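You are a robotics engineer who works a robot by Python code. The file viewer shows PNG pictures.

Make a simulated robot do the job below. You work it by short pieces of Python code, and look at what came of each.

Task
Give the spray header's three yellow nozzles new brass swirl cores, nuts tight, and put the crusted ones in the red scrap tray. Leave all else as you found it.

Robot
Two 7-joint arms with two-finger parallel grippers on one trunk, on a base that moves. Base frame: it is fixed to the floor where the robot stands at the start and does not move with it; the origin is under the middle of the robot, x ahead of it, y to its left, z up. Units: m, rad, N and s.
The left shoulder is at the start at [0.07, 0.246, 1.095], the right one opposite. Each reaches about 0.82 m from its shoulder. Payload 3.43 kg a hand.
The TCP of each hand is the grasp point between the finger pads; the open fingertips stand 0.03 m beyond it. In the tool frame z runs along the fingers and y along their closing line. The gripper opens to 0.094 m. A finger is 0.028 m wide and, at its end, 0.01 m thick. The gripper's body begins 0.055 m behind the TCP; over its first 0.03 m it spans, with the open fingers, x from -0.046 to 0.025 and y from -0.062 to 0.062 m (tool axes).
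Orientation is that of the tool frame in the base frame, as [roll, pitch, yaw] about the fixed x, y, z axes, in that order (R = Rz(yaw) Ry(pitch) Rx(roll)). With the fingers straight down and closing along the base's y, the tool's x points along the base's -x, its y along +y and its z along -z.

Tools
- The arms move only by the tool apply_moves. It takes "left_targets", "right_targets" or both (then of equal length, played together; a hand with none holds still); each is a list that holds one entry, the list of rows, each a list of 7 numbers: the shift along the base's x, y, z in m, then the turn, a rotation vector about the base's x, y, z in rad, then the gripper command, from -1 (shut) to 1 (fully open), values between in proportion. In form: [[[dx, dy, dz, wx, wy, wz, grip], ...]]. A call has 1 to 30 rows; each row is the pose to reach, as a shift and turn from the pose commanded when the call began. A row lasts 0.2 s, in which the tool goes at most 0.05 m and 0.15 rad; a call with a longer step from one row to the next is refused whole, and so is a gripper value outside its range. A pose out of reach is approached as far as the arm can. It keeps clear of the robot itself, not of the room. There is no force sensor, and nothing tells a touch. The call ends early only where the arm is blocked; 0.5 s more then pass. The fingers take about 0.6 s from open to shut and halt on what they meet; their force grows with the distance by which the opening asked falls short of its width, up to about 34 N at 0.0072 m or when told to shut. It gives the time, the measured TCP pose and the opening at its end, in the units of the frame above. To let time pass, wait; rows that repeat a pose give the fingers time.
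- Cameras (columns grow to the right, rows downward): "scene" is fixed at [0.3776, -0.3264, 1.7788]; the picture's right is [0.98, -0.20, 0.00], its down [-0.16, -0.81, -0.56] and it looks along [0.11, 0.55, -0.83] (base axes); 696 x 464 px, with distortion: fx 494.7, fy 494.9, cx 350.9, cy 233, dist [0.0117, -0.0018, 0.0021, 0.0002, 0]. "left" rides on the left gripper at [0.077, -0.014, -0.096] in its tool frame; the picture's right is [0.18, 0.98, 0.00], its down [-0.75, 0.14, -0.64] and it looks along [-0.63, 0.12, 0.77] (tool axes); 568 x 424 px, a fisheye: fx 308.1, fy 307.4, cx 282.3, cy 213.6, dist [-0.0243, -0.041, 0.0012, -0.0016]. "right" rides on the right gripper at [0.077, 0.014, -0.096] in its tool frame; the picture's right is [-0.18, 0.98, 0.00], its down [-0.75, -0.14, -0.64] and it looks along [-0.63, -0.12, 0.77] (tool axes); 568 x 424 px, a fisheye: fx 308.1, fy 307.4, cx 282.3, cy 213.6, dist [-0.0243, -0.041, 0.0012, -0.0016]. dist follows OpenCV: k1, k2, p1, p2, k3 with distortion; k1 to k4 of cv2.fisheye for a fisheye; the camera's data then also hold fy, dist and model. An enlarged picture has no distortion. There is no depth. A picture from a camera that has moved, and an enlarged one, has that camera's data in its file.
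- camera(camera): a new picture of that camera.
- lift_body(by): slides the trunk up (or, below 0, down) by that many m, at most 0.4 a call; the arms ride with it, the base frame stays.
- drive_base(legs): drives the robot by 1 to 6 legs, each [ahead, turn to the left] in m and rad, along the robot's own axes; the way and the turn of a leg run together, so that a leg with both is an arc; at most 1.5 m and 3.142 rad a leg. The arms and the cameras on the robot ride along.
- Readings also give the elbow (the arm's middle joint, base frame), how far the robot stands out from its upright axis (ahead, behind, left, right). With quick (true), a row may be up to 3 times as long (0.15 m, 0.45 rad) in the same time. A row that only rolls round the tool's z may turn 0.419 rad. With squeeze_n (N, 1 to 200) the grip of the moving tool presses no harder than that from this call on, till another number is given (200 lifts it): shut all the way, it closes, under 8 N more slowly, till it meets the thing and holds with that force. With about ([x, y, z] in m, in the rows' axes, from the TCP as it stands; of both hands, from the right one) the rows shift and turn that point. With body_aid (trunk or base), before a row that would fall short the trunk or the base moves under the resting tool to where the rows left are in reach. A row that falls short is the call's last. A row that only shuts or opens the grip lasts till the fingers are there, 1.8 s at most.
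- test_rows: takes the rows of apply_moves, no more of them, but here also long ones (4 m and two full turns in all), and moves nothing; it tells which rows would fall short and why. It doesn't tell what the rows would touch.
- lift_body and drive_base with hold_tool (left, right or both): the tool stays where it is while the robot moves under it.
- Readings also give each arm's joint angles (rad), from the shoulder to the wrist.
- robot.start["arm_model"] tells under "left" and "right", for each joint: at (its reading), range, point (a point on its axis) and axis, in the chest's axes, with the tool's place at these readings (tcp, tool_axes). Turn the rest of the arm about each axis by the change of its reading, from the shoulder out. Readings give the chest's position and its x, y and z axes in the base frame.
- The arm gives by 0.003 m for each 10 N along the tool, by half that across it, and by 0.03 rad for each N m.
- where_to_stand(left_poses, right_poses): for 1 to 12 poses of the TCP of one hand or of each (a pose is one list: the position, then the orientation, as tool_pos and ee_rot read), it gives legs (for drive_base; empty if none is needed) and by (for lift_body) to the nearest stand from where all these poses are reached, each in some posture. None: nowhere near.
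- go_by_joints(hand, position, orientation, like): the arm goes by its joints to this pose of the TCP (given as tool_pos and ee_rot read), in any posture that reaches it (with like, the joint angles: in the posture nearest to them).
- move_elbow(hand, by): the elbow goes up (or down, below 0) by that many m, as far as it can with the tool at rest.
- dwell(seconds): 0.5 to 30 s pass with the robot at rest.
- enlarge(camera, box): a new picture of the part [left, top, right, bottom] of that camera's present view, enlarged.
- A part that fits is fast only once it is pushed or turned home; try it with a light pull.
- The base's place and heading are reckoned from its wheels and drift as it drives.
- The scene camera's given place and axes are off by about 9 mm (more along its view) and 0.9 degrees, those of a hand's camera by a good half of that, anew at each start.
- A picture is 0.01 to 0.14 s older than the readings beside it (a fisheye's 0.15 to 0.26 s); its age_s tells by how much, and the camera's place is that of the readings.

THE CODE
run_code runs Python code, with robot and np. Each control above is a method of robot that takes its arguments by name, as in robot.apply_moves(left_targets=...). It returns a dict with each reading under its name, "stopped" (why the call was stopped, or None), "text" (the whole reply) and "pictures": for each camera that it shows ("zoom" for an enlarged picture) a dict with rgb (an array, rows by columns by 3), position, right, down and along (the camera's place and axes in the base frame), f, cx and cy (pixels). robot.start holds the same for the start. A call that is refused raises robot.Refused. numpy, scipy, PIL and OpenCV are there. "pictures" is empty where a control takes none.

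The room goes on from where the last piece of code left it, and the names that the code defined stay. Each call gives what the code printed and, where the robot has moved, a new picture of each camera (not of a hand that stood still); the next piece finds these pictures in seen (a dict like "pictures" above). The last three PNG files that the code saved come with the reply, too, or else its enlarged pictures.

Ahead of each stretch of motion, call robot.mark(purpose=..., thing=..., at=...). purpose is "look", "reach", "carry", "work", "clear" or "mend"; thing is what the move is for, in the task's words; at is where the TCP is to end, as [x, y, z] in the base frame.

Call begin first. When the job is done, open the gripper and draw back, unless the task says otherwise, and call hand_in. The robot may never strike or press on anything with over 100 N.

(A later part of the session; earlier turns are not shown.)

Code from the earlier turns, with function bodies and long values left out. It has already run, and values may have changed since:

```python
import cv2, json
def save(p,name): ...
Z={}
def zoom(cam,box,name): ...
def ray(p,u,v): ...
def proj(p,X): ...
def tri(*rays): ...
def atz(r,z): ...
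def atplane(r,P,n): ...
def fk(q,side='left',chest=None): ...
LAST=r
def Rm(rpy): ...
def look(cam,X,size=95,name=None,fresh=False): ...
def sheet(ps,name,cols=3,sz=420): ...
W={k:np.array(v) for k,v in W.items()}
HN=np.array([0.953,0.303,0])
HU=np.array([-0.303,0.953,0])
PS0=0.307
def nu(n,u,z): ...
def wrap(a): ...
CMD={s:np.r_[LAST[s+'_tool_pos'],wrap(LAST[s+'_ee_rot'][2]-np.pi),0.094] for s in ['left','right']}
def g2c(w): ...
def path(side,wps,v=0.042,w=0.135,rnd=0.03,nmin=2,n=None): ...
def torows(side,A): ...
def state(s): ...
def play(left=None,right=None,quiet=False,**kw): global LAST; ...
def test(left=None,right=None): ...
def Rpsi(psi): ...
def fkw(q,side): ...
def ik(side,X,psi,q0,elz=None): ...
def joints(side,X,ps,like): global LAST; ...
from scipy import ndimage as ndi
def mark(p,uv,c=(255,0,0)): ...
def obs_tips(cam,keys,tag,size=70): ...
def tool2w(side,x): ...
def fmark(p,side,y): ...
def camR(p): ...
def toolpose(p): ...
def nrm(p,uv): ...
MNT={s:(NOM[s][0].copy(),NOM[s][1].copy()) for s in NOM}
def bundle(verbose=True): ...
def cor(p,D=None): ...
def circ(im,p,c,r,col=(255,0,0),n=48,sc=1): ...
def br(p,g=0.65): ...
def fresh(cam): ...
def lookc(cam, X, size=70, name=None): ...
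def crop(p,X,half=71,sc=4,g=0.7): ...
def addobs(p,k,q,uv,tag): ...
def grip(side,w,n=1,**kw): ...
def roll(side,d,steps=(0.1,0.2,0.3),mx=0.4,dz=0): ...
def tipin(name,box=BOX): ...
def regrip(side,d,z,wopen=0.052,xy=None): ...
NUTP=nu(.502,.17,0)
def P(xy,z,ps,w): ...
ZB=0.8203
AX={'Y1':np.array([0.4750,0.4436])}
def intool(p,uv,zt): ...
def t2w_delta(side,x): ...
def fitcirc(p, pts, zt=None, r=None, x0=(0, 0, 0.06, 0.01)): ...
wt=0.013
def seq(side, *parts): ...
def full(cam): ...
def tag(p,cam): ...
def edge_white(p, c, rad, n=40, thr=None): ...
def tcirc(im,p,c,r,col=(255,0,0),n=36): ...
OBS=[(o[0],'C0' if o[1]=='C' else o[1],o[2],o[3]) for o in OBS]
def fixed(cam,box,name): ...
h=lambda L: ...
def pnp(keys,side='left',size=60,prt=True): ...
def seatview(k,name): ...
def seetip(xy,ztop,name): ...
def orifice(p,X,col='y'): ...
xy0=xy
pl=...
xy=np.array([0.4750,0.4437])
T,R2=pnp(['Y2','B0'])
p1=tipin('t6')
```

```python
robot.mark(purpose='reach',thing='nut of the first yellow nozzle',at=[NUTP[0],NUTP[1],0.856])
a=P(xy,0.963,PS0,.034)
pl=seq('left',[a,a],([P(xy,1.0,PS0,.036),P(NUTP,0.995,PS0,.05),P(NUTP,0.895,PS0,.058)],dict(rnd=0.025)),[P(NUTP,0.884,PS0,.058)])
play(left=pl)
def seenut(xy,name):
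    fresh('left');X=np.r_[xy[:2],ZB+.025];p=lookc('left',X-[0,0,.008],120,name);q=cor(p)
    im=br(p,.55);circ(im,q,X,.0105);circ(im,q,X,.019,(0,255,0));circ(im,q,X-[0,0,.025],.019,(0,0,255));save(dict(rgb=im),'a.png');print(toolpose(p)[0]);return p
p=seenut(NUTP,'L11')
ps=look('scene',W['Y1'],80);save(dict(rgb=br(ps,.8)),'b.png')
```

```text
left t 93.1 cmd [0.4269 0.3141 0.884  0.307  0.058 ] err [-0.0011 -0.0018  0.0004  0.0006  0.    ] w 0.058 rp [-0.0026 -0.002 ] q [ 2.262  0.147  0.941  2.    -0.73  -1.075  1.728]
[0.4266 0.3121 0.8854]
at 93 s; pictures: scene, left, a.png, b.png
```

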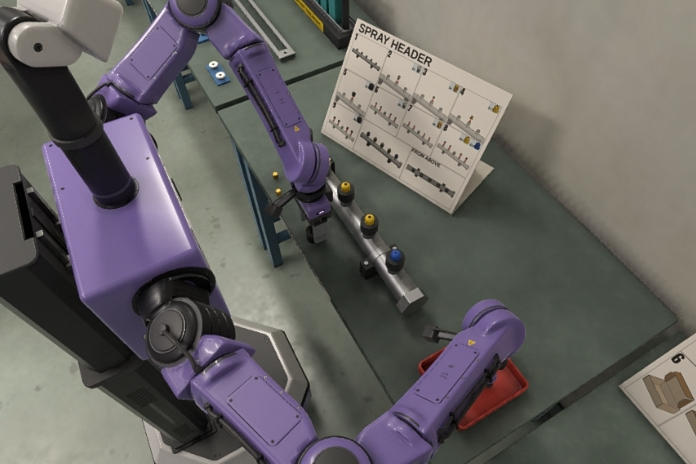

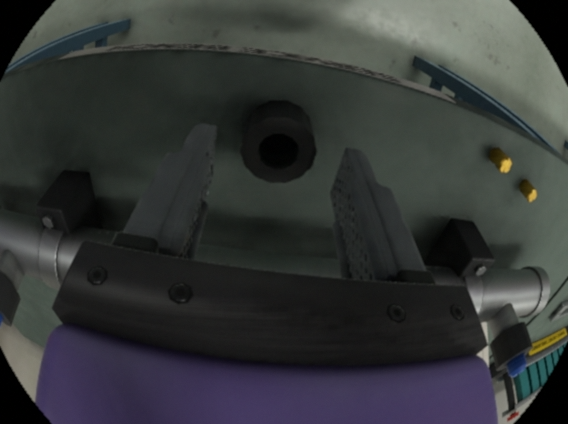

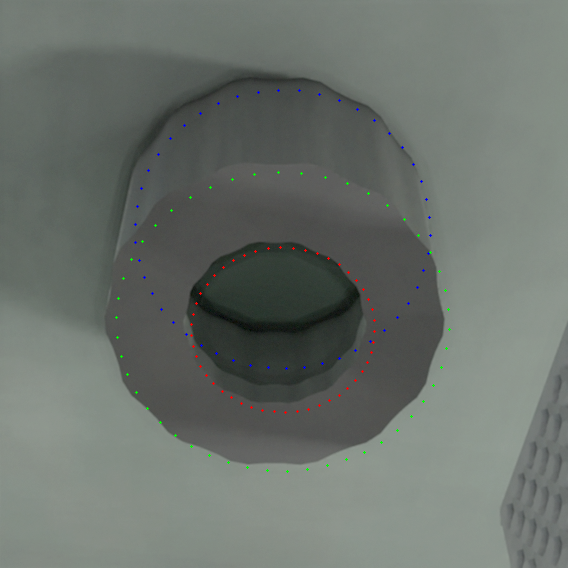

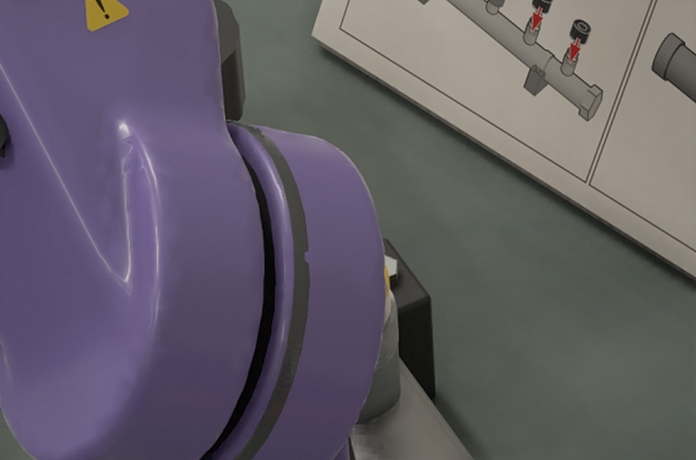

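```python
xy=(NUTP-0.0005*HN-0.0003*HU)[:2]
play(left=seq('left',([P(xy,0.8555,PS0,.054)],dict(n=4)),[P(xy,0.8555,PS0,.054),P(xy,0.8555,PS0,0)]))
p1=tipin('n1');print(toolpose(p1)[0]);sheet([br(Z['g11'],.55),br(p1,.55)],'a.png',2,568)
```

```text
left t 95.3 cmd [0.4265 0.3137 0.8555 0.307  0.    ] err [-0.0015 -0.0007 -0.0002 -0.0004  0.0366] w 0.0366 rp [-0.0006  0.001 ] q [ 2.203  0.112  0.902  1.988 -0.813 -1.014  1.745]
[0.4264 0.3128 0.8558]
at 95 s; pictures: scene, left, a.png
```

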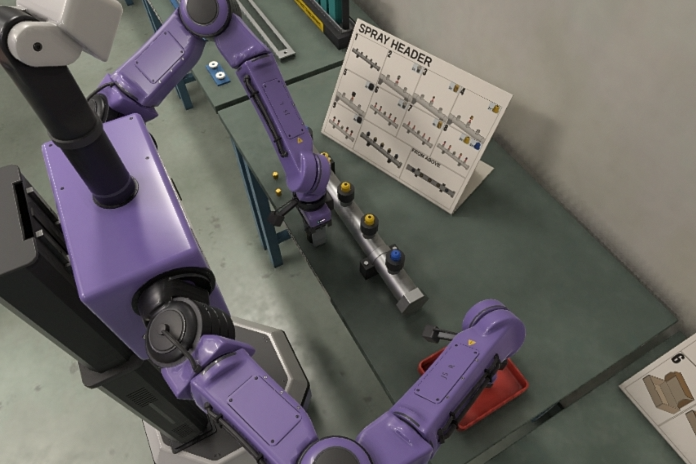

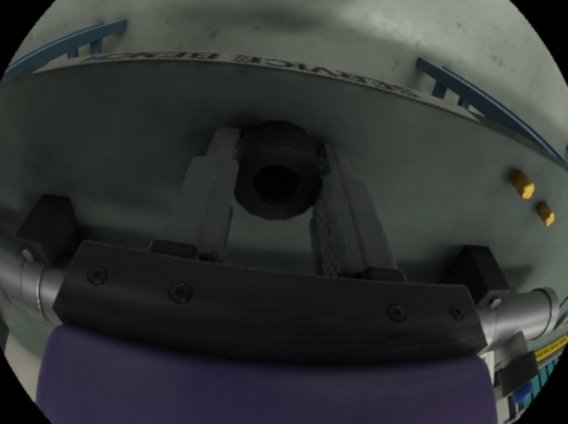

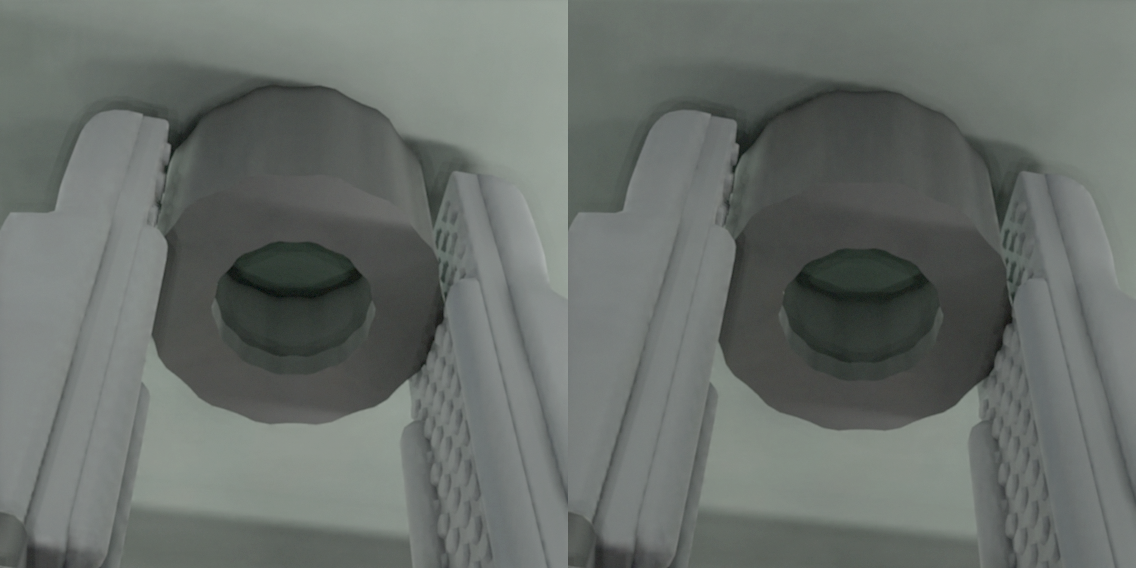

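```python
print(fitcirc(Z['g11'],[(295,241),(293,374),(211,308),(376,313)],zt=.0105,x0=(0,0,0,.01))[0]*1000)
xn=fitcirc(Z['n1'],[(293,248),(292,381),(210,315),(376,320)],zt=.0105,x0=(0,0,0,.01))[0];print(xn*1000)
NOFF=xn[:2].copy()
def onaxis(ax,z,ps,w,off): return P(np.array(ax[:2])-(Rpsi(ps)@np.r_[off,0])[:2],z,ps,w)
AX['Y1']=np.array([0.4750,0.4437]);PSH=2.6
e=onaxis(AX['Y1'],1.003,PSH,0,NOFF)
pl=seq('left',([P(xy,0.93,PS0,0),P(nu(.51,.19,0),1.005,PS0+.3,0),e],dict(rnd=0.04,w=0.145)),[onaxis(AX['Y1'],z,PSH,0,NOFF) for z in (0.997,0.992,0.989)])
print(len(pl),test(left=pl))
```

```text
[ 0.2244 -0.0219 10.5    10.4031]
[-0.8603  0.1159 10.5    10.5184]
22 every row is in reach
at 95 s; pictures: scene
```

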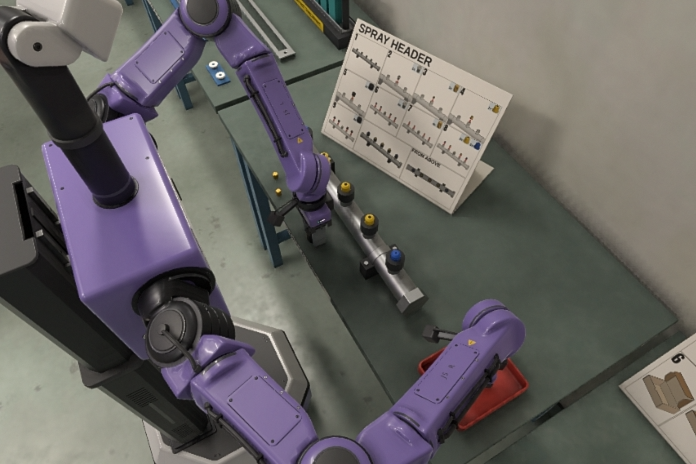

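```python
NOFF=np.array([-0.0008,0.0001])
robot.mark(purpose='carry',thing='nut of the first yellow nozzle',at=[.475,.4437,0.952])
pl=np.vstack([pl,[onaxis(AX['Y1'],z,PSH,0,NOFF) for z in (0.982,0.975,0.969)]])
play(left=pl)
p1=tipin('n2');save(dict(rgb=br(p1,.6)),'a.png')
uv=orifice(p1,tool2w('left',[0,0,.018]));z=(toolpose(p1)[0][2]+CMD['left'][2]+.0008)/2
print(toolpose(p1)[0],uv,None if uv is None else intool(p1,uv,z-.9509)*1000)
```

```text
left t 100.8 cmd [0.4757 0.4434 0.969  2.6    0.    ] err [-0.0006  0.0008  0.0006 -0.0034  0.0366] w 0.0366 rp [0.0016 0.006 ] q [ 2.789 -0.14   0.326  1.897  0.283 -1.016  2.911]
n2 orifice [295.0639 278.4488] on-axis tool [ 0.0222  0.1287 18.5256]
[0.4756 0.4439 0.9694] [295.0639 278.4488] [-0.0943  0.1488 18.7113]
at 101 s; pictures: scene, left, a.png
```

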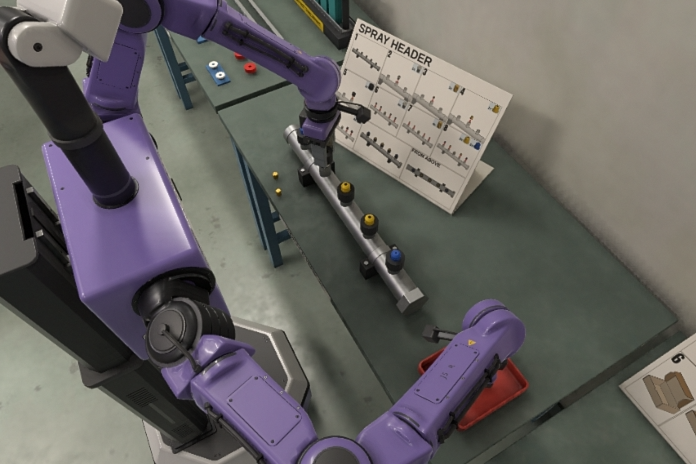

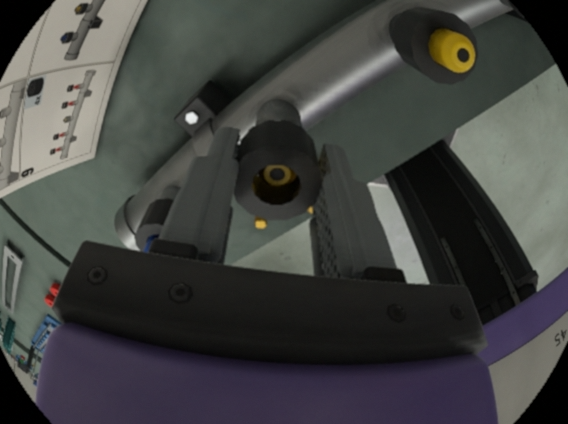

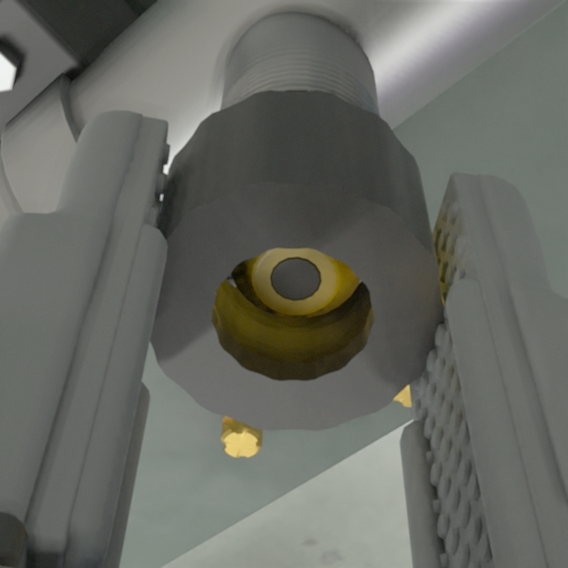

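```python
robot.mark(purpose='work',thing='nut of the first yellow nozzle',at=[.475,.4437,0.946])
NOFF=np.array([-0.0010,0.0001])
play(left=[onaxis(AX['Y1'],z,PSH,0,NOFF) for z in (0.965,0.961,0.957,0.954,0.9505)])
p1=tipin('n3');save(dict(rgb=br(p1,.6)),'a.png');print(toolpose(p1)[0])
```

```text
left t 102.2 cmd [0.4759 0.4433 0.9505 2.6    0.    ] err [-0.0013  0.0004  0.0007 -0.0034  0.0366] w 0.0366 rp [-0.0006  0.005 ] q [ 2.752 -0.152  0.319  1.909  0.271 -0.956  2.887]
n3 orifice [293.1217 348.8357] on-axis tool [0.0044 0.0255 2.6276]
[0.4753 0.4429 0.9508]
at 102 s; pictures: scene, left, a.png
```

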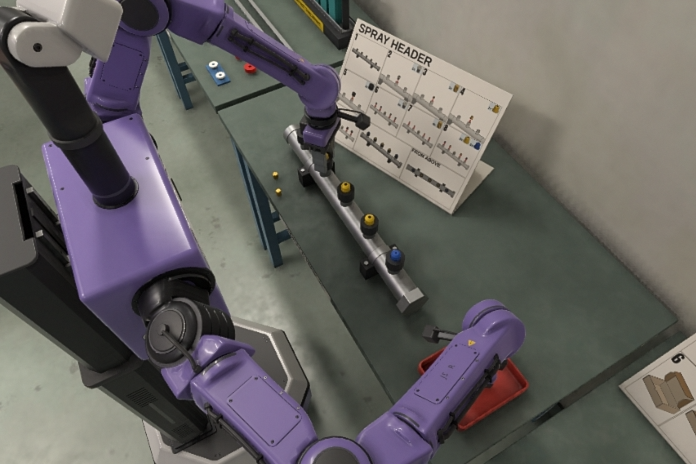

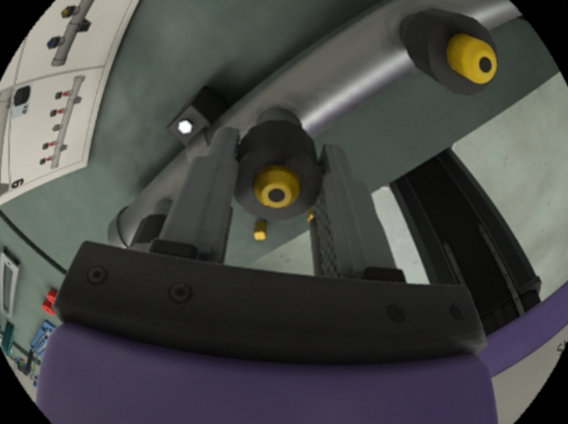

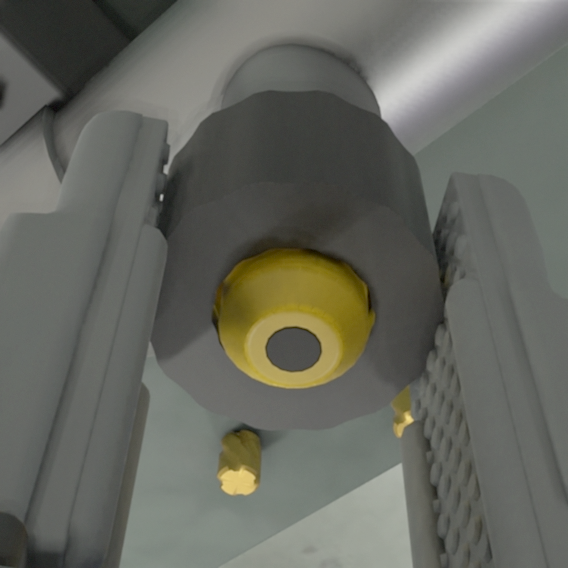

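```python
def screw(ax,d,z1,off,steps=(0.15,0.3),mx=0.4):
    R_=roll('left',d,steps=steps,mx=mx,dz=z1-CMD['left'][2])
    return np.array([onaxis(ax,a[2],a[3],a[4],off) for a in R_])
NOFF=np.array([-0.0008,0.0001])
play(left=screw(AX['Y1'],-1.9,0.9493,NOFF,steps=(0.1,0.2,0.3)))
p1=tipin('n4');print(toolpose(p1)[0])
sheet([br(Z['n3'],.6),br(p1,.6)],'a.png',2,568)
```

```text
left t 104.1 cmd [0.4745 0.4431 0.9493 0.7    0.    ] err [0.0006 0.0008 0.0006 0.0036 0.0366] w 0.0366 rp [0.0016 0.006 ] q [ 2.543  0.276  0.614  1.918 -0.379 -1.112  1.559]
n4 orifice [290.7922 367.4229] on-axis tool [-0.0357 -0.2125 -1.1106]
[0.4753 0.4425 0.9495]
at 104 s; pictures: scene, left, a.png
```

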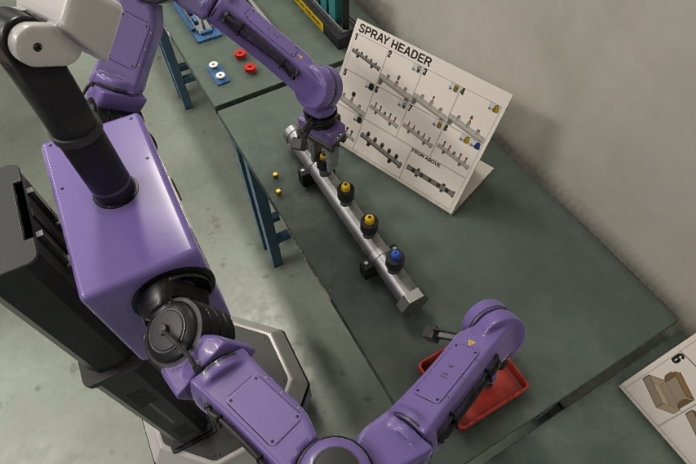

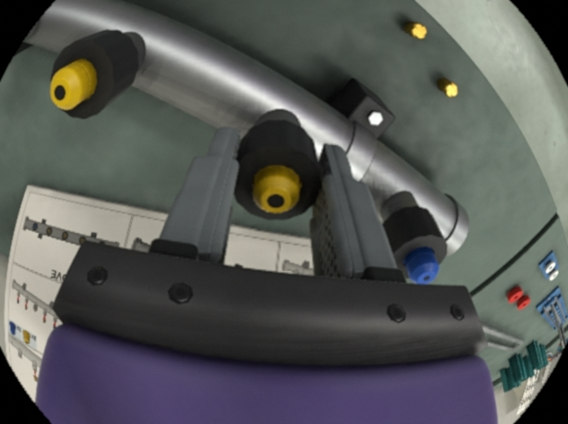

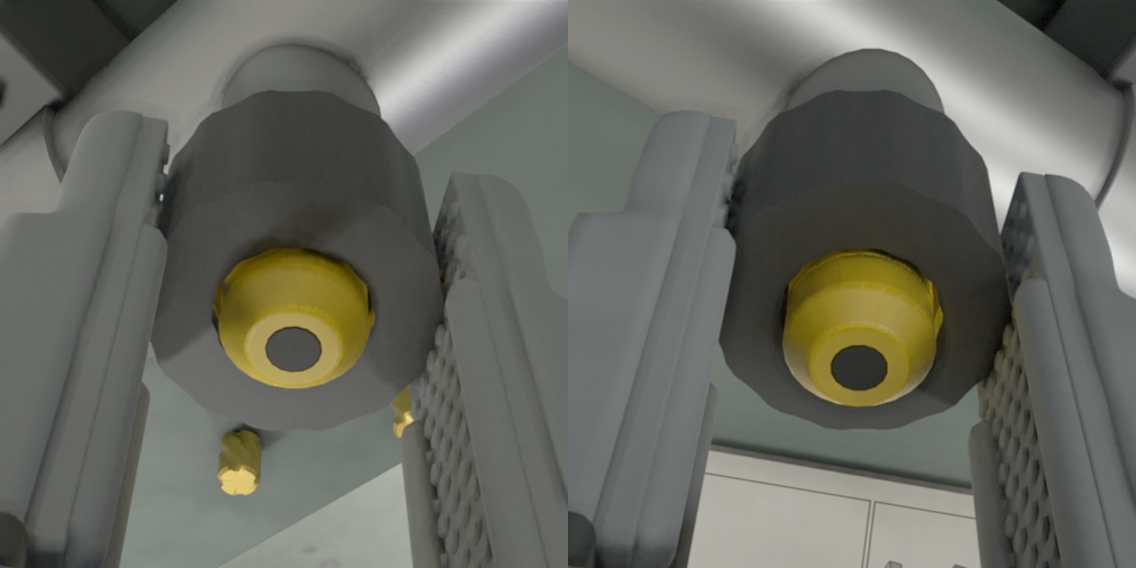

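```python
play(left=screw(AX['Y1'],-4.95,0.9473,NOFF,steps=(0.2,)))
p1=tipin('n5');print(toolpose(p1)[0])
if -0.0036<p1['tipz'][2]<-0.0018:
    play(left=regrip('left',6.675,0.9475,xy=AX['Y1']))
    p2=tipin('n6')
    sheet([br(p1,.6),br(p2,.6)],'a.png',2,568)
```

```text
left t 107.3 cmd [ 0.4754  0.443   0.9473 -4.25    0.    ] err [-0.0005  0.0003  0.0012  0.0024  0.0366] w 0.0366 rp [0.0026 0.001 ] q [ 1.693  0.695  1.562  1.913 -0.819 -1.962 -2.691]
n5 orifice [287.7164 372.3416] on-axis tool [-0.0915 -0.5617 -2.0838]
[0.4758 0.4429 0.9486]
left t 112.5 cmd [0.475  0.4437 0.9475 2.425  0.    ] err [-0.0006  0.      0.0001 -0.0004  0.0359] w 0.0359 rp [-0.0046  0.004 ] q [ 2.728 -0.098  0.347  1.909  0.185 -0.955  2.779]
n6 orifice [289.8227 370.5308] on-axis tool [-0.0531 -0.3193 -1.7216]
at 113 s; pictures: scene, left, a.png
```

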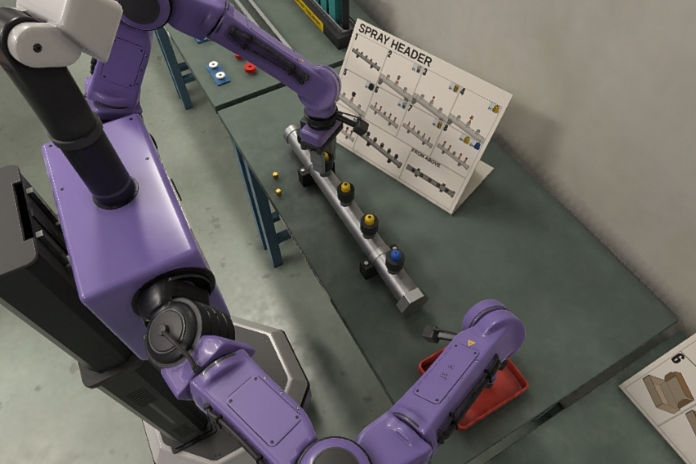

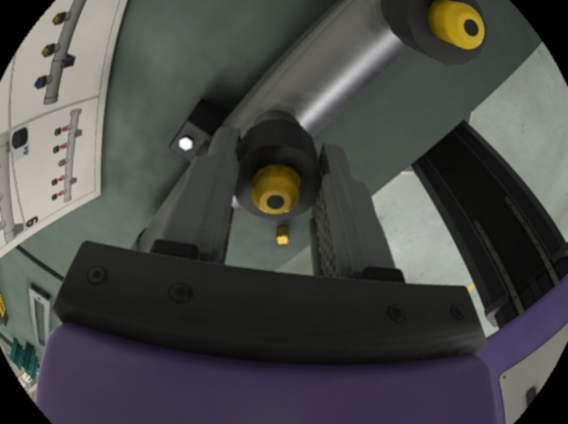

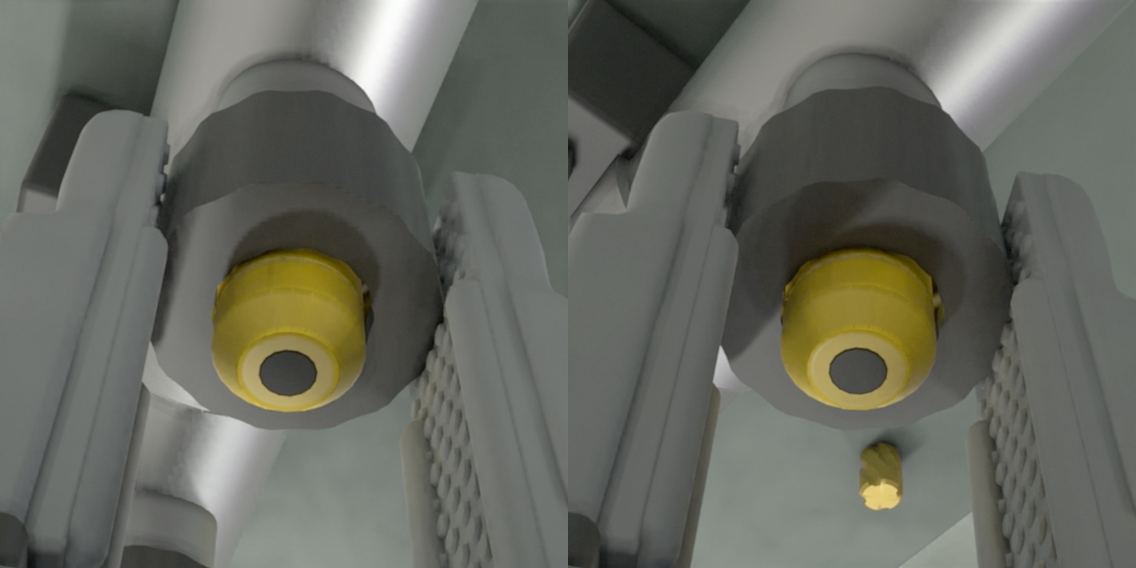

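```python
Z0=np.array([0.0003,0])
play(left=screw(AX['Y1'],-6.675,0.9455,Z0,steps=(0.2,)))
p1=tipin('n7');print(toolpose(p1)[0])
if -0.0048<p1['tipz'][2]<-0.003 and not LAST['stopped']:
    play(left=regrip('left',6.675,0.9455,xy=AX['Y1']))
    p2=tipin('n8')
    sheet([br(p1,.6),br(p2,.6)],'a.png',2,568)
```

```text
left t 116.7 cmd [ 0.4749  0.444   0.9455 -4.25    0.    ] err [-0.0005 -0.0006  0.0003 -0.0046  0.0359] w 0.0359 rp [-0.0036  0.003 ] q [ 1.688  0.696  1.564  1.911 -0.819 -1.962 -2.702]
n7 orifice [289.3288 382.153 ] on-axis tool [-0.0579 -0.3493 -3.951 ]
[0.4748 0.4433 0.9456]
left t 122.0 cmd [0.475  0.4437 0.9455 2.425  0.    ] err [ 0.0006 -0.0012 -0.0004  0.0006  0.0368] w 0.0368 rp [-0.0056  0.001 ] q [ 2.719 -0.093  0.349  1.913  0.171 -0.941  2.78 ]
n8 orifice [288.7502 389.2349] on-axis tool [-0.0659 -0.399  -5.2798]
at 122 s; pictures: scene, left, a.png
```

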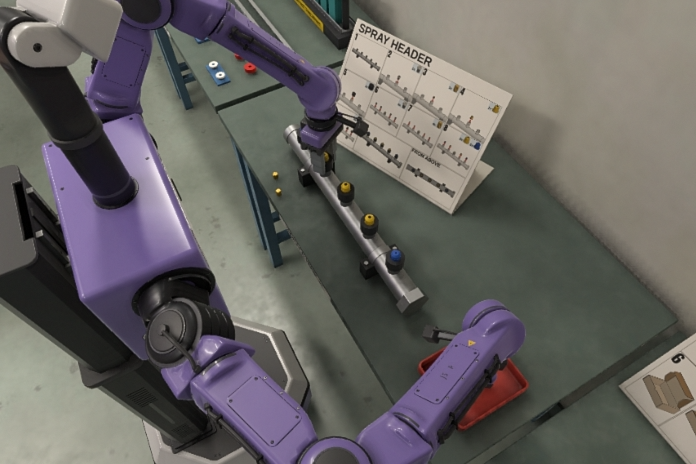

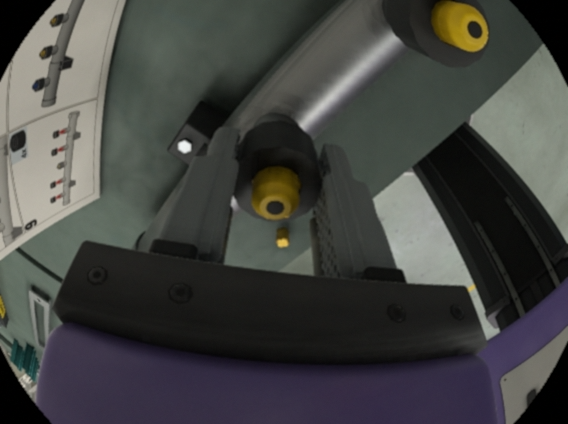

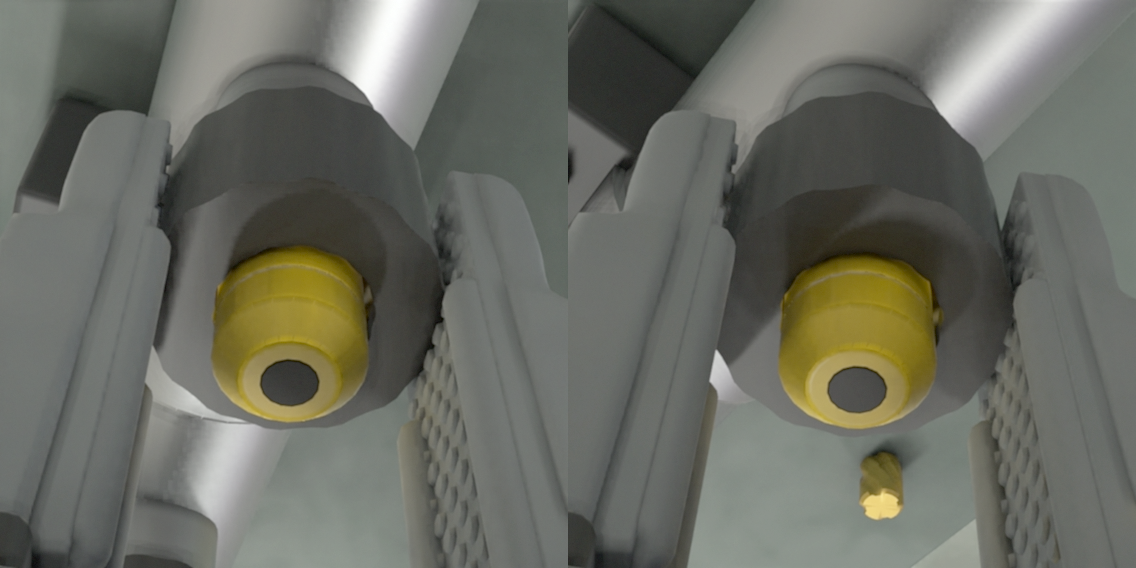

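```python
Z0=np.array([0.,0])
play(left=screw(AX['Y1'],-4.9,0.9438,Z0,steps=(0.2,)))
ims=[br(tipin('n9'),.6)]
done=4.9
while done<6.7:
    play(left=screw(AX['Y1'],-0.3,CMD['left'][2]-0.0001,Z0,steps=(0.15,0.15)));done+=0.3
    e=state('left')[3]-CMD['left'][3];p=tipin('n10');ims.append(br(p,.6));print('done',done,'lag',e)
    if e>0.016 or LAST['stopped']: break
sheet(ims,'a.png',4,400)
```

```text
left t 125.2 cmd [ 0.475   0.4437  0.9438 -2.475   0.    ] err [-0.0007  0.0006 -0.0001 -0.0036  0.0368] w 0.0368 rp [-0.0036 -0.001 ] q [ 1.967  0.663  1.246  1.92  -0.796 -1.672 -1.094]
n9 orifice [292.5664 395.0496] on-axis tool [ 0.0084  0.0492 -6.3372]
left t 126.2 cmd [ 0.475   0.4437  0.9437 -2.775   0.    ] err [-0.0007  0.0006 -0.0001 -0.0016  0.0368] w 0.0368 rp [-0.0036 -0.003 ] q [ 1.915  0.675  1.306  1.92  -0.805 -1.724 -1.361]
n10 orifice [291.6301 395.3966] on-axis tool [-0.0096 -0.0566 -6.4036]
done 5.2 lag -0.0015926535897925476
left t 127.2 cmd [ 0.475   0.4437  0.9436 -3.075   0.    ] err [-0.0007  0.0006 -0.0001  0.0064  0.0368] w 0.0368 rp [-0.0046 -0.002 ] q [ 1.878  0.682  1.344  1.918 -0.812 -1.759 -1.635]
n10 orifice [290.5897 395.7898] on-axis tool [-0.0293 -0.1741 -6.4792]
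done 5.5 lag 0.0064073464102070155
left t 128.1 cmd [ 0.475   0.4437  0.9435 -3.375   0.    ] err [ 0.0006 -0.0005 -0.0008  0.0104  0.0374] w 0.0374 rp [-0.0026 -0.001 ] q [ 1.826  0.688  1.403  1.913 -0.819 -1.81  -1.901]
n10 orifice [287.3096 403.9651] on-axis tool [-0.086  -0.5265 -7.9729]
done 5.8 lag 0.010407346410207019
left t 129.1 cmd [ 0.475   0.4437  0.9434 -3.675   0.    ] err [ 0.0011 -0.0004  0.0005  0.0214  0.0364] w 0.0364 rp [-0.0016 -0.002 ] q [ 1.778  0.695  1.459  1.916 -0.824 -1.857 -2.159]
n10 orifice [287.2208 400.0571] on-axis tool [-0.0891 -0.5464 -7.27  ]
done 6.1 lag 0.021407346410206696
at 129 s; pictures: scene, left, a.png
```

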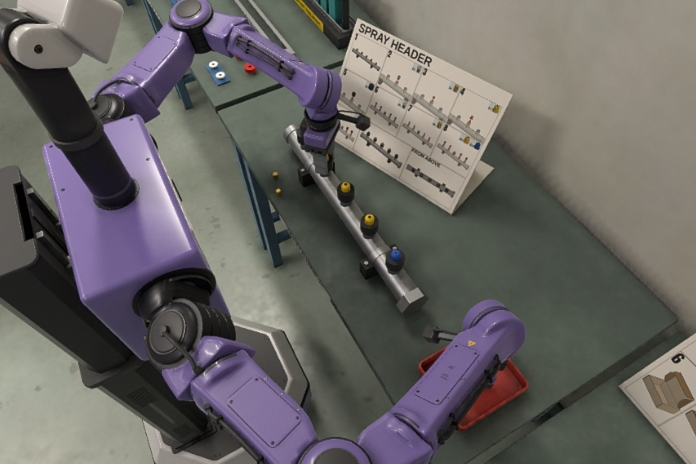

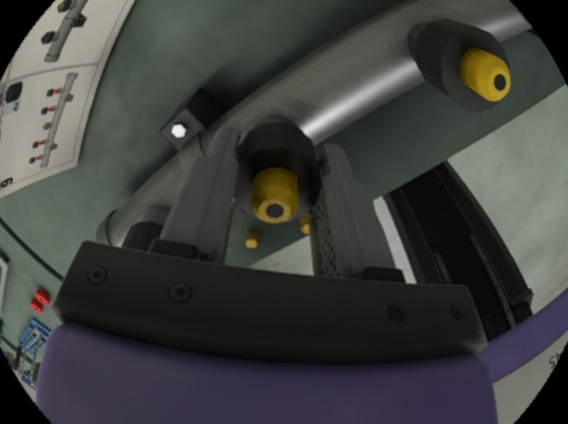

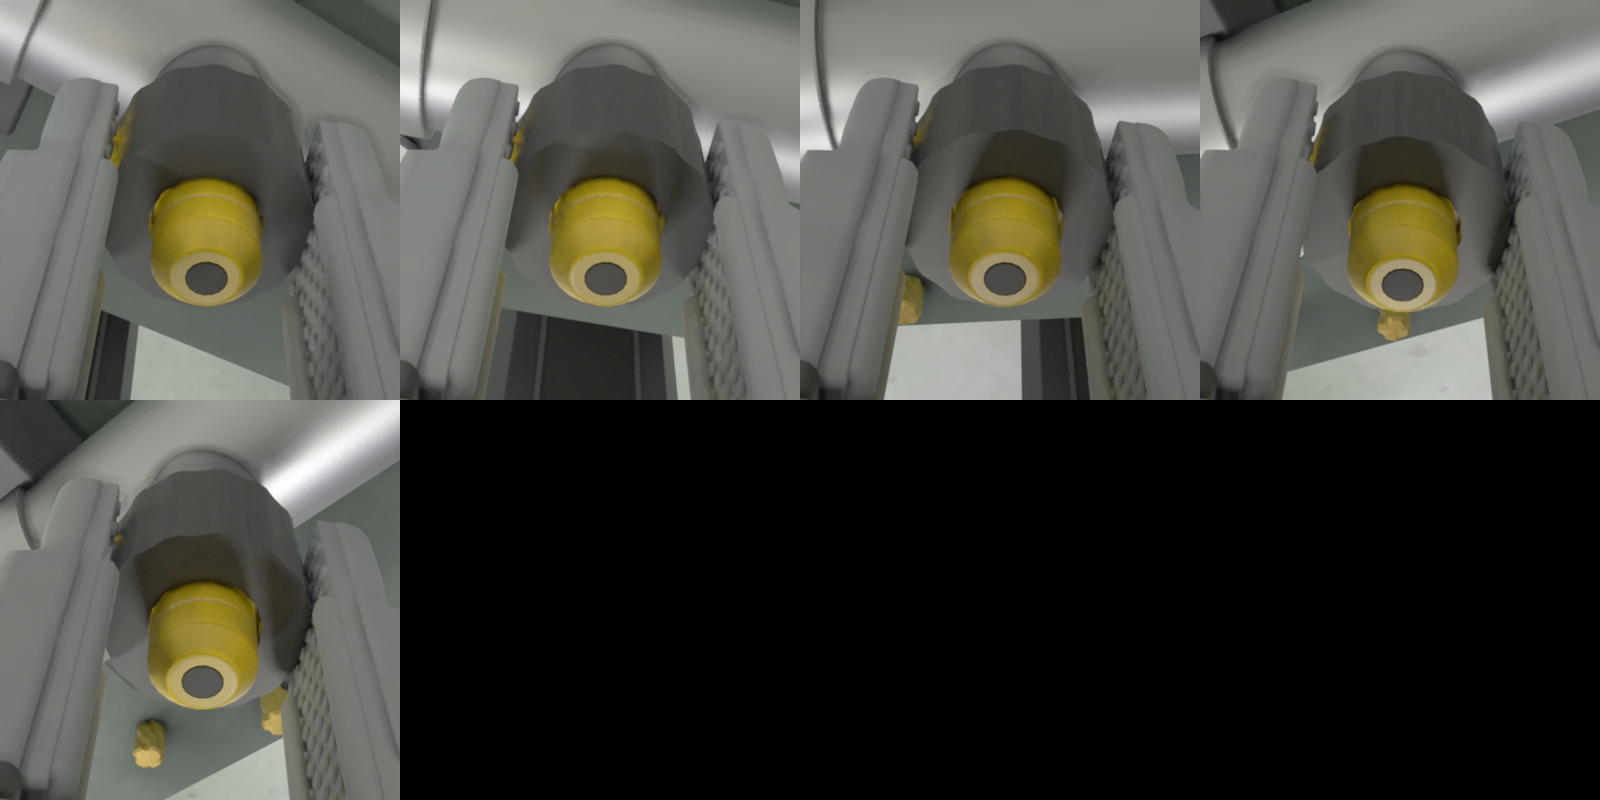

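```python
def topview(im,p,zt,half=0.024,n=480):
    s='left';g=np.linspace(-half,half,n);YY,XX=np.meshgrid(g,-g)  # rows: +x (near the camera) on top
    Q=np.stack([XX,YY,np.full_like(XX,zt)],-1)-MNT[s][0];v=Q@MNT[s][1]
    return cv2.remap(im,(p['cx']+p['f']*v[...,0]/v[...,2]).astype(np.float32),(p['cy']+p['f']*v[...,1]/v[...,2]).astype(np.float32),cv2.INTER_CUBIC)
def enh(im):
    g=cv2.cvtColor(im,cv2.COLOR_RGB2GRAY).astype(float);g=np.clip((g-45)*3.2,0,255).astype(np.uint8);return cv2.cvtColor(g,cv2.COLOR_GRAY2RGB)
tv=[enh(topview(im,Z['n10'],0.008)) for im in ims]
for t in tv: cv2.line(t,(240,0),(240,30),(255,0,0),1)
sheet(tv,'a.png',3,480)
```

```text
at 129 s; pictures: a.png
```

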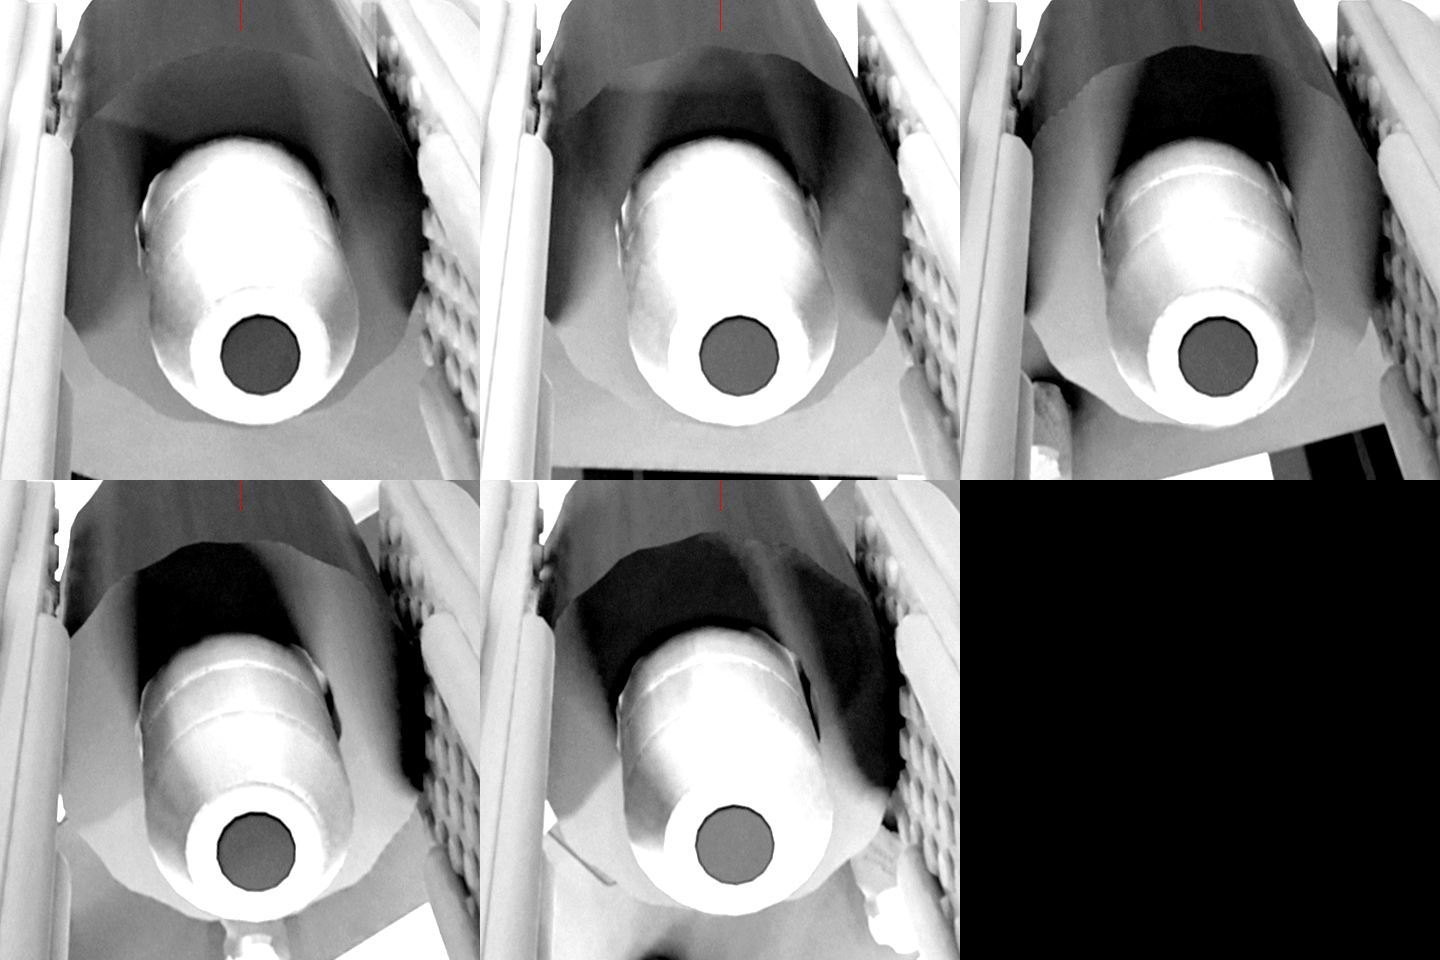

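```python
AX['Y2']=W['Y2'][:2].copy();AX['Y3']=W['Y3'][:2].copy()
robot.mark(purpose='reach',thing='nut of the second yellow nozzle',at=[AX['Y2'][0],AX['Y2'][1],0.945])
a=CMD['left'].copy();a[4]=0.056
pl=seq('left',[a],([P(AX['Y1'],1.0,-3.75,.056),P(AX['Y2'],1.0,-4.15,.056),P(AX['Y2'],0.985,-4.2,.056)],dict(rnd=0.02,v=0.03)),[P(AX['Y2'],0.978,-4.2,.056)])
print(len(pl),test(left=pl));play(left=pl)
fresh('left');ims=obs_tips('left',['Y2','Y3'],'M1',80)
D=bundle();p=Z['M1Y2'];x=intool(p,OBS[-2][2] if OBS[-2][1]=='Y2' else OBS[-1][2],CMD['left'][2]+.0004-.9509);print('tip in tool',x*1000,CMD['left'][:2]+t2w_delta('left',x))
ps=look('scene',W['Y1']*.5+W['Y2']*.5,130);save(dict(rgb=br(ps,.8)),'b.png');sheet(ims,'a.png',2,400)
```

```text
9 every row is in reach
left t 131.6 cmd [ 0.5081  0.3491  0.978  -4.2     0.056 ] err [ 0.0004 -0.0006  0.0006 -0.0006  0.0004] w 0.0564 rp [0.0026 0.003 ] q [ 1.744  0.365  1.583  1.688 -0.745 -1.995 -2.517]
Y2 [261.2586 209.8195] [284.2325 290.3207]
Y3 None [ 310.8165 -101.0515]
L2 Y1 0.17 | L2 Y2 0.37 | R1 Y1 0.14 | R1 Y2 0.1 | R1 B0 0.19 | L1 Y1 0.3 | L1 B0 0.32 | L2 A 0.34 | R1 A 0.24 | R1 B 0.33 | R1 C0 0.56 | L1 A 0.23 | L1 B 0.25 | L1 C0 0.18 | L3 Y1 0.07 | L3 Y2 0.13 | L3 A 0.42 | L3 B 0.24 | L3 C0 0.48 | L4 Y1 0.03 | L4 Y2 0.07 | L4 Y3 0.0 | L4 B0 0.09 | M1 Y2 0.04 | f l 0.19 | f l 0.17 | f l 0.19 | f l 0.09 | f r 0.29 | f r 0.51 | f r 0.36 | f r 0.44 | 
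cost 43.07297006267039
mount mm/mrad [-4.3756  1.3107 -0.6735 -3.1414  4.2311 -8.3673 -6.1364  1.7324 12.302
 -2.6068  3.4952 13.6937  0.3056  0.5222 -0.1115] sd [0.4058 0.2594 0.7106 1.0423 1.3762 1.3745 0.5426 0.3444 0.7265 1.8075
 2.3539 1.6006 0.1139 0.2556 0.3961]
A [0.3579 0.4532 0.8349] [0.3508 0.3023 0.7932]
B [0.3559 0.5083 0.8349] [0.3757 0.3413 0.7923]
B0 [0.442  0.5386 0.9505] [0.3194 0.3736 0.6807]
C0 [0.488  0.8377 0.8361] [0.6398 0.7001 0.9885]
Y1 [0.4752 0.4436 0.9503] [0.2497 0.2485 0.6384]
Y2 [0.5084 0.3486 0.9502] [0.3042 0.314  0.6362]
Y3 [0.5412 0.2539 0.9503] [0.537  0.6229 0.663 ]
tip in tool [ 1.5811  0.373  27.5   ] [0.5085 0.3475]
at 132 s; pictures: scene, left, b.png, a.png
```

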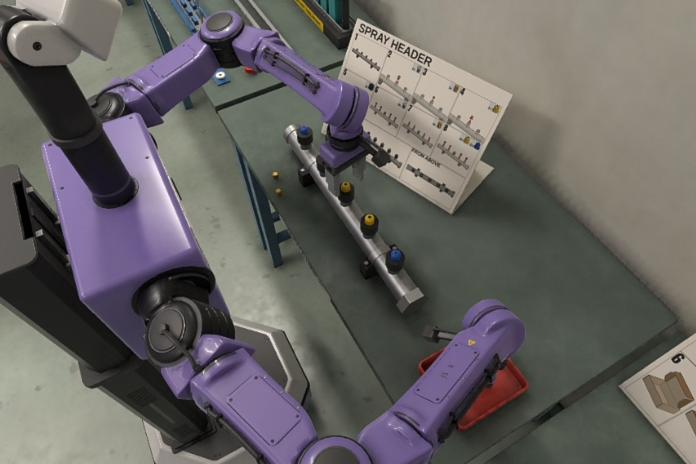

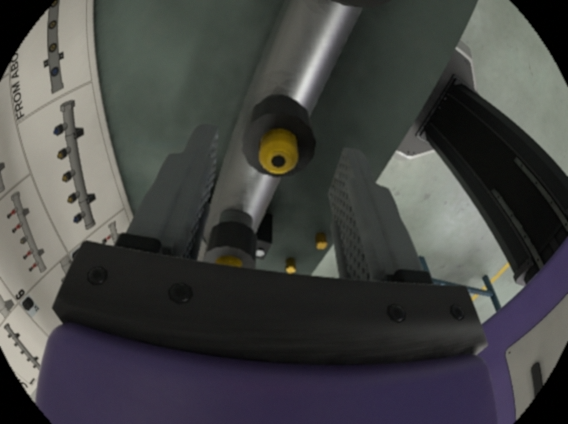

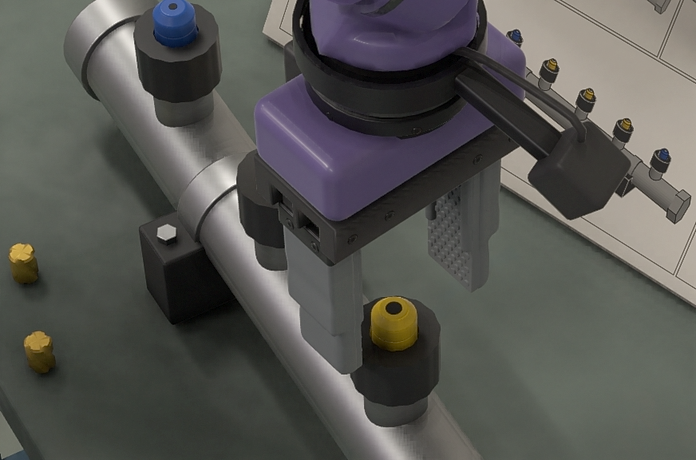

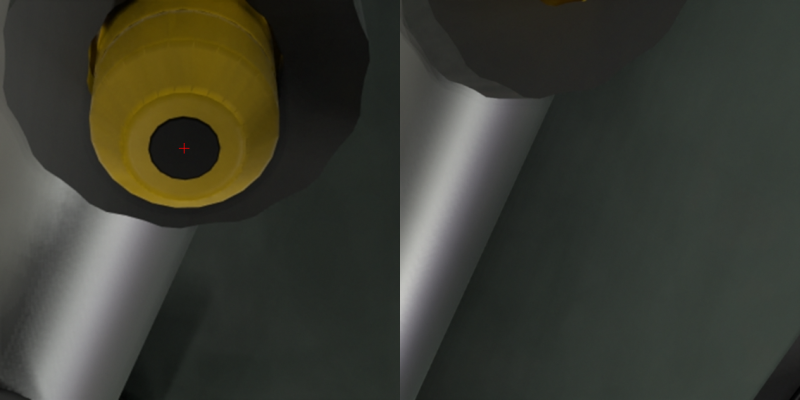

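```python
AX['Y2']=np.array([0.5084,0.3484]);ax=AX['Y2']
pl=seq('left',([P(ax,0.945,-4.35,.054)],dict(n=4)),[P(ax,0.945,-4.35,.054),P(ax,0.945,-4.35,0)])
play(left=pl)
p0=tipin('h1')
robot.mark(purpose='work',thing='nut of the second yellow nozzle',at=[ax[0],ax[1],0.952])
pl=screw(ax,6.65,0.9472,Z0,steps=(0.1,0.2,0.3));t=test(left=pl);print(t)
if t.startswith('every') and abs(p0['tipz'][2]+.0056)<.002:
    play(left=pl);p1=tipin('h2');sheet([br(p0,.6),br(p1,.6)],'a.png',2,568)
```

```text
left t 133.8 cmd [ 0.5084  0.3484  0.945  -4.35    0.    ] err [-0.001  -0.0005  0.0002 -0.0006  0.0371] w 0.0371 rp [-0.0036  0.001 ] q [ 1.658  0.367  1.587  1.7   -0.836 -1.967 -2.674]
h1 orifice [290.8714 388.5521] on-axis tool [-0.0273 -0.1618 -5.1635]
every row is in reach
left t 138.2 cmd [0.5084 0.3484 0.9472 2.3    0.    ] err [-0.0006 -0.0007 -0.0003  0.0086  0.0371] w 0.0371 rp [ 0.0026 -0.006 ] q [ 2.663 -0.283  0.487  1.705  0.284 -1.031  2.831]
h2 orifice [290.5057 377.2446] on-axis tool [-0.0384 -0.2287 -3.0319]
at 138 s; pictures: scene, left, a.png
```

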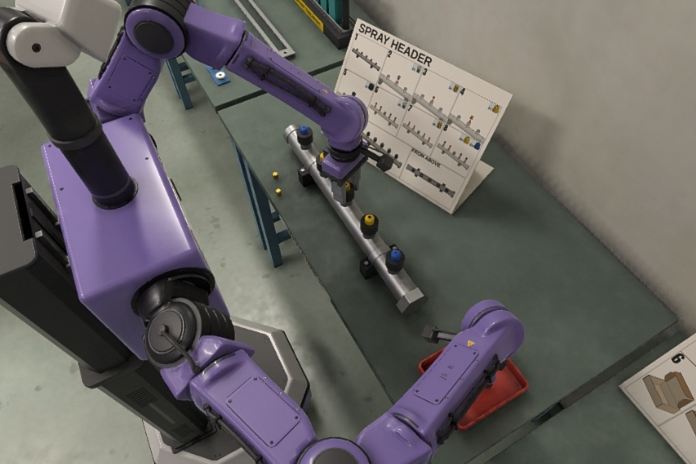

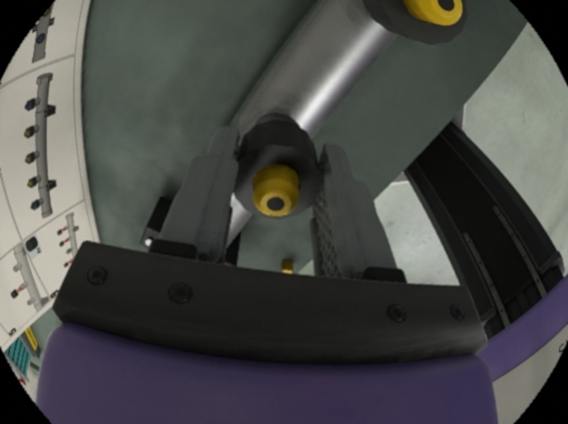

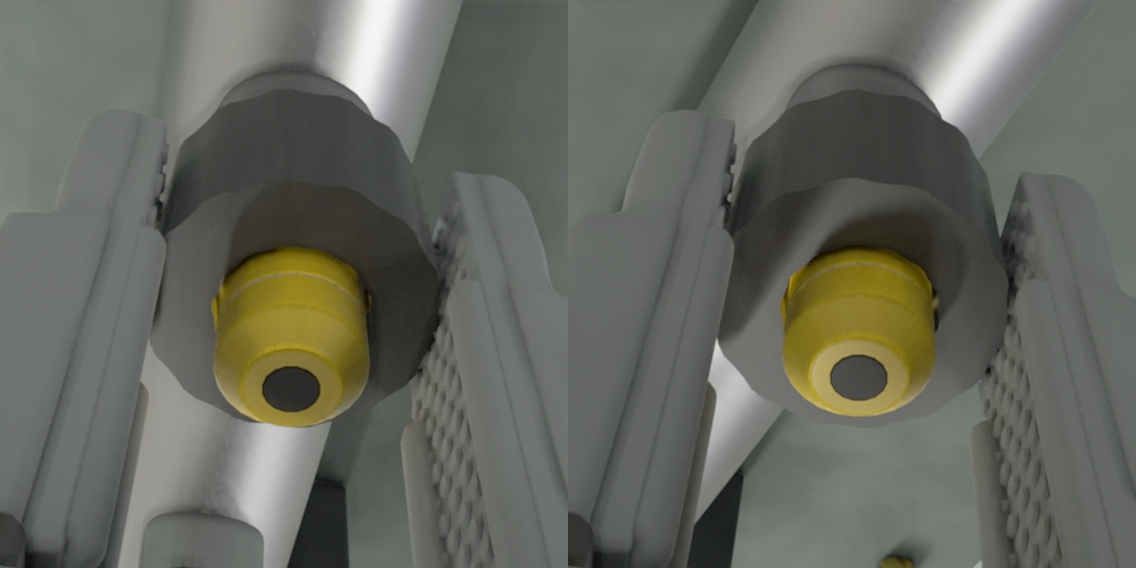

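```python
def unscrew2(ax,ps_lo,ps_hi,tag):
    d=ps_hi-ps_lo
    for i,(z0,z1) in enumerate([(0.9471,0.9493),(0.9492,0.9538)]):
        play(left=regrip('left',ps_lo-CMD['left'][3],z0,xy=ax));p0=tipin(tag+'a%d'%i)
        if LAST['stopped']: return
        play(left=screw(ax,d,z1,Z0,steps=(0.2,)));p1=tipin(tag+'b%d'%i)
        rise=p1['tipz'][2]-p0['tipz'][2];print('rise',rise)
        if LAST['stopped'] or rise<0.0015: return
    sheet([br(p0,.6),br(p1,.6)],'a.png',2,568);return rise
rise=unscrew2(ax,-4.35,2.28,'h')
```

```text
left t 143.1 cmd [ 0.5084  0.3484  0.9471 -4.35    0.    ] err [-0.0002 -0.0009  0.0005 -0.0016  0.0368] w 0.0368 rp [-0.0066 -0.003 ] q [ 1.557  0.36   1.703  1.7   -0.845 -2.1   -2.599]
ha0 orifice [290.6274 385.1835] on-axis tool [-0.0332 -0.1971 -4.5351]
left t 147.2 cmd [0.5084 0.3484 0.9493 2.28   0.    ] err [-0.0007  0.      0.0004  0.0066  0.0368] w 0.0368 rp [-0.0016 -0.001 ] q [ 2.658 -0.272  0.496  1.703  0.267 -1.04   2.827]
hb0 orifice [290.8322 373.4232] on-axis tool [-0.0335 -0.1991 -2.2961]
rise 0.002239029224200509
left t 152.1 cmd [ 0.5084  0.3484  0.9492 -4.35    0.    ] err [-0.0006 -0.0013 -0.0013 -0.0016  0.0362] w 0.0362 rp [-0.0056 -0.002 ] q [ 1.559  0.358  1.707  1.696 -0.84  -2.107 -2.597]
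ha1 orifice [290.1024 375.924 ] on-axis tool [-0.0466 -0.2787 -2.7807]
left t 156.2 cmd [0.5084 0.3484 0.9538 2.28   0.    ] err [ 0.0006  0.0002 -0.0006 -0.0014  0.0362] w 0.0362 rp [-0.0036 -0.001 ] q [ 2.662 -0.264  0.499  1.696  0.267 -1.059  2.831]
hb1 orifice [295.5998 352.134 ] on-axis tool [0.0571 0.3247 1.9425]
rise 0.004723149972118659
at 156 s; pictures: scene, left, a.png
```

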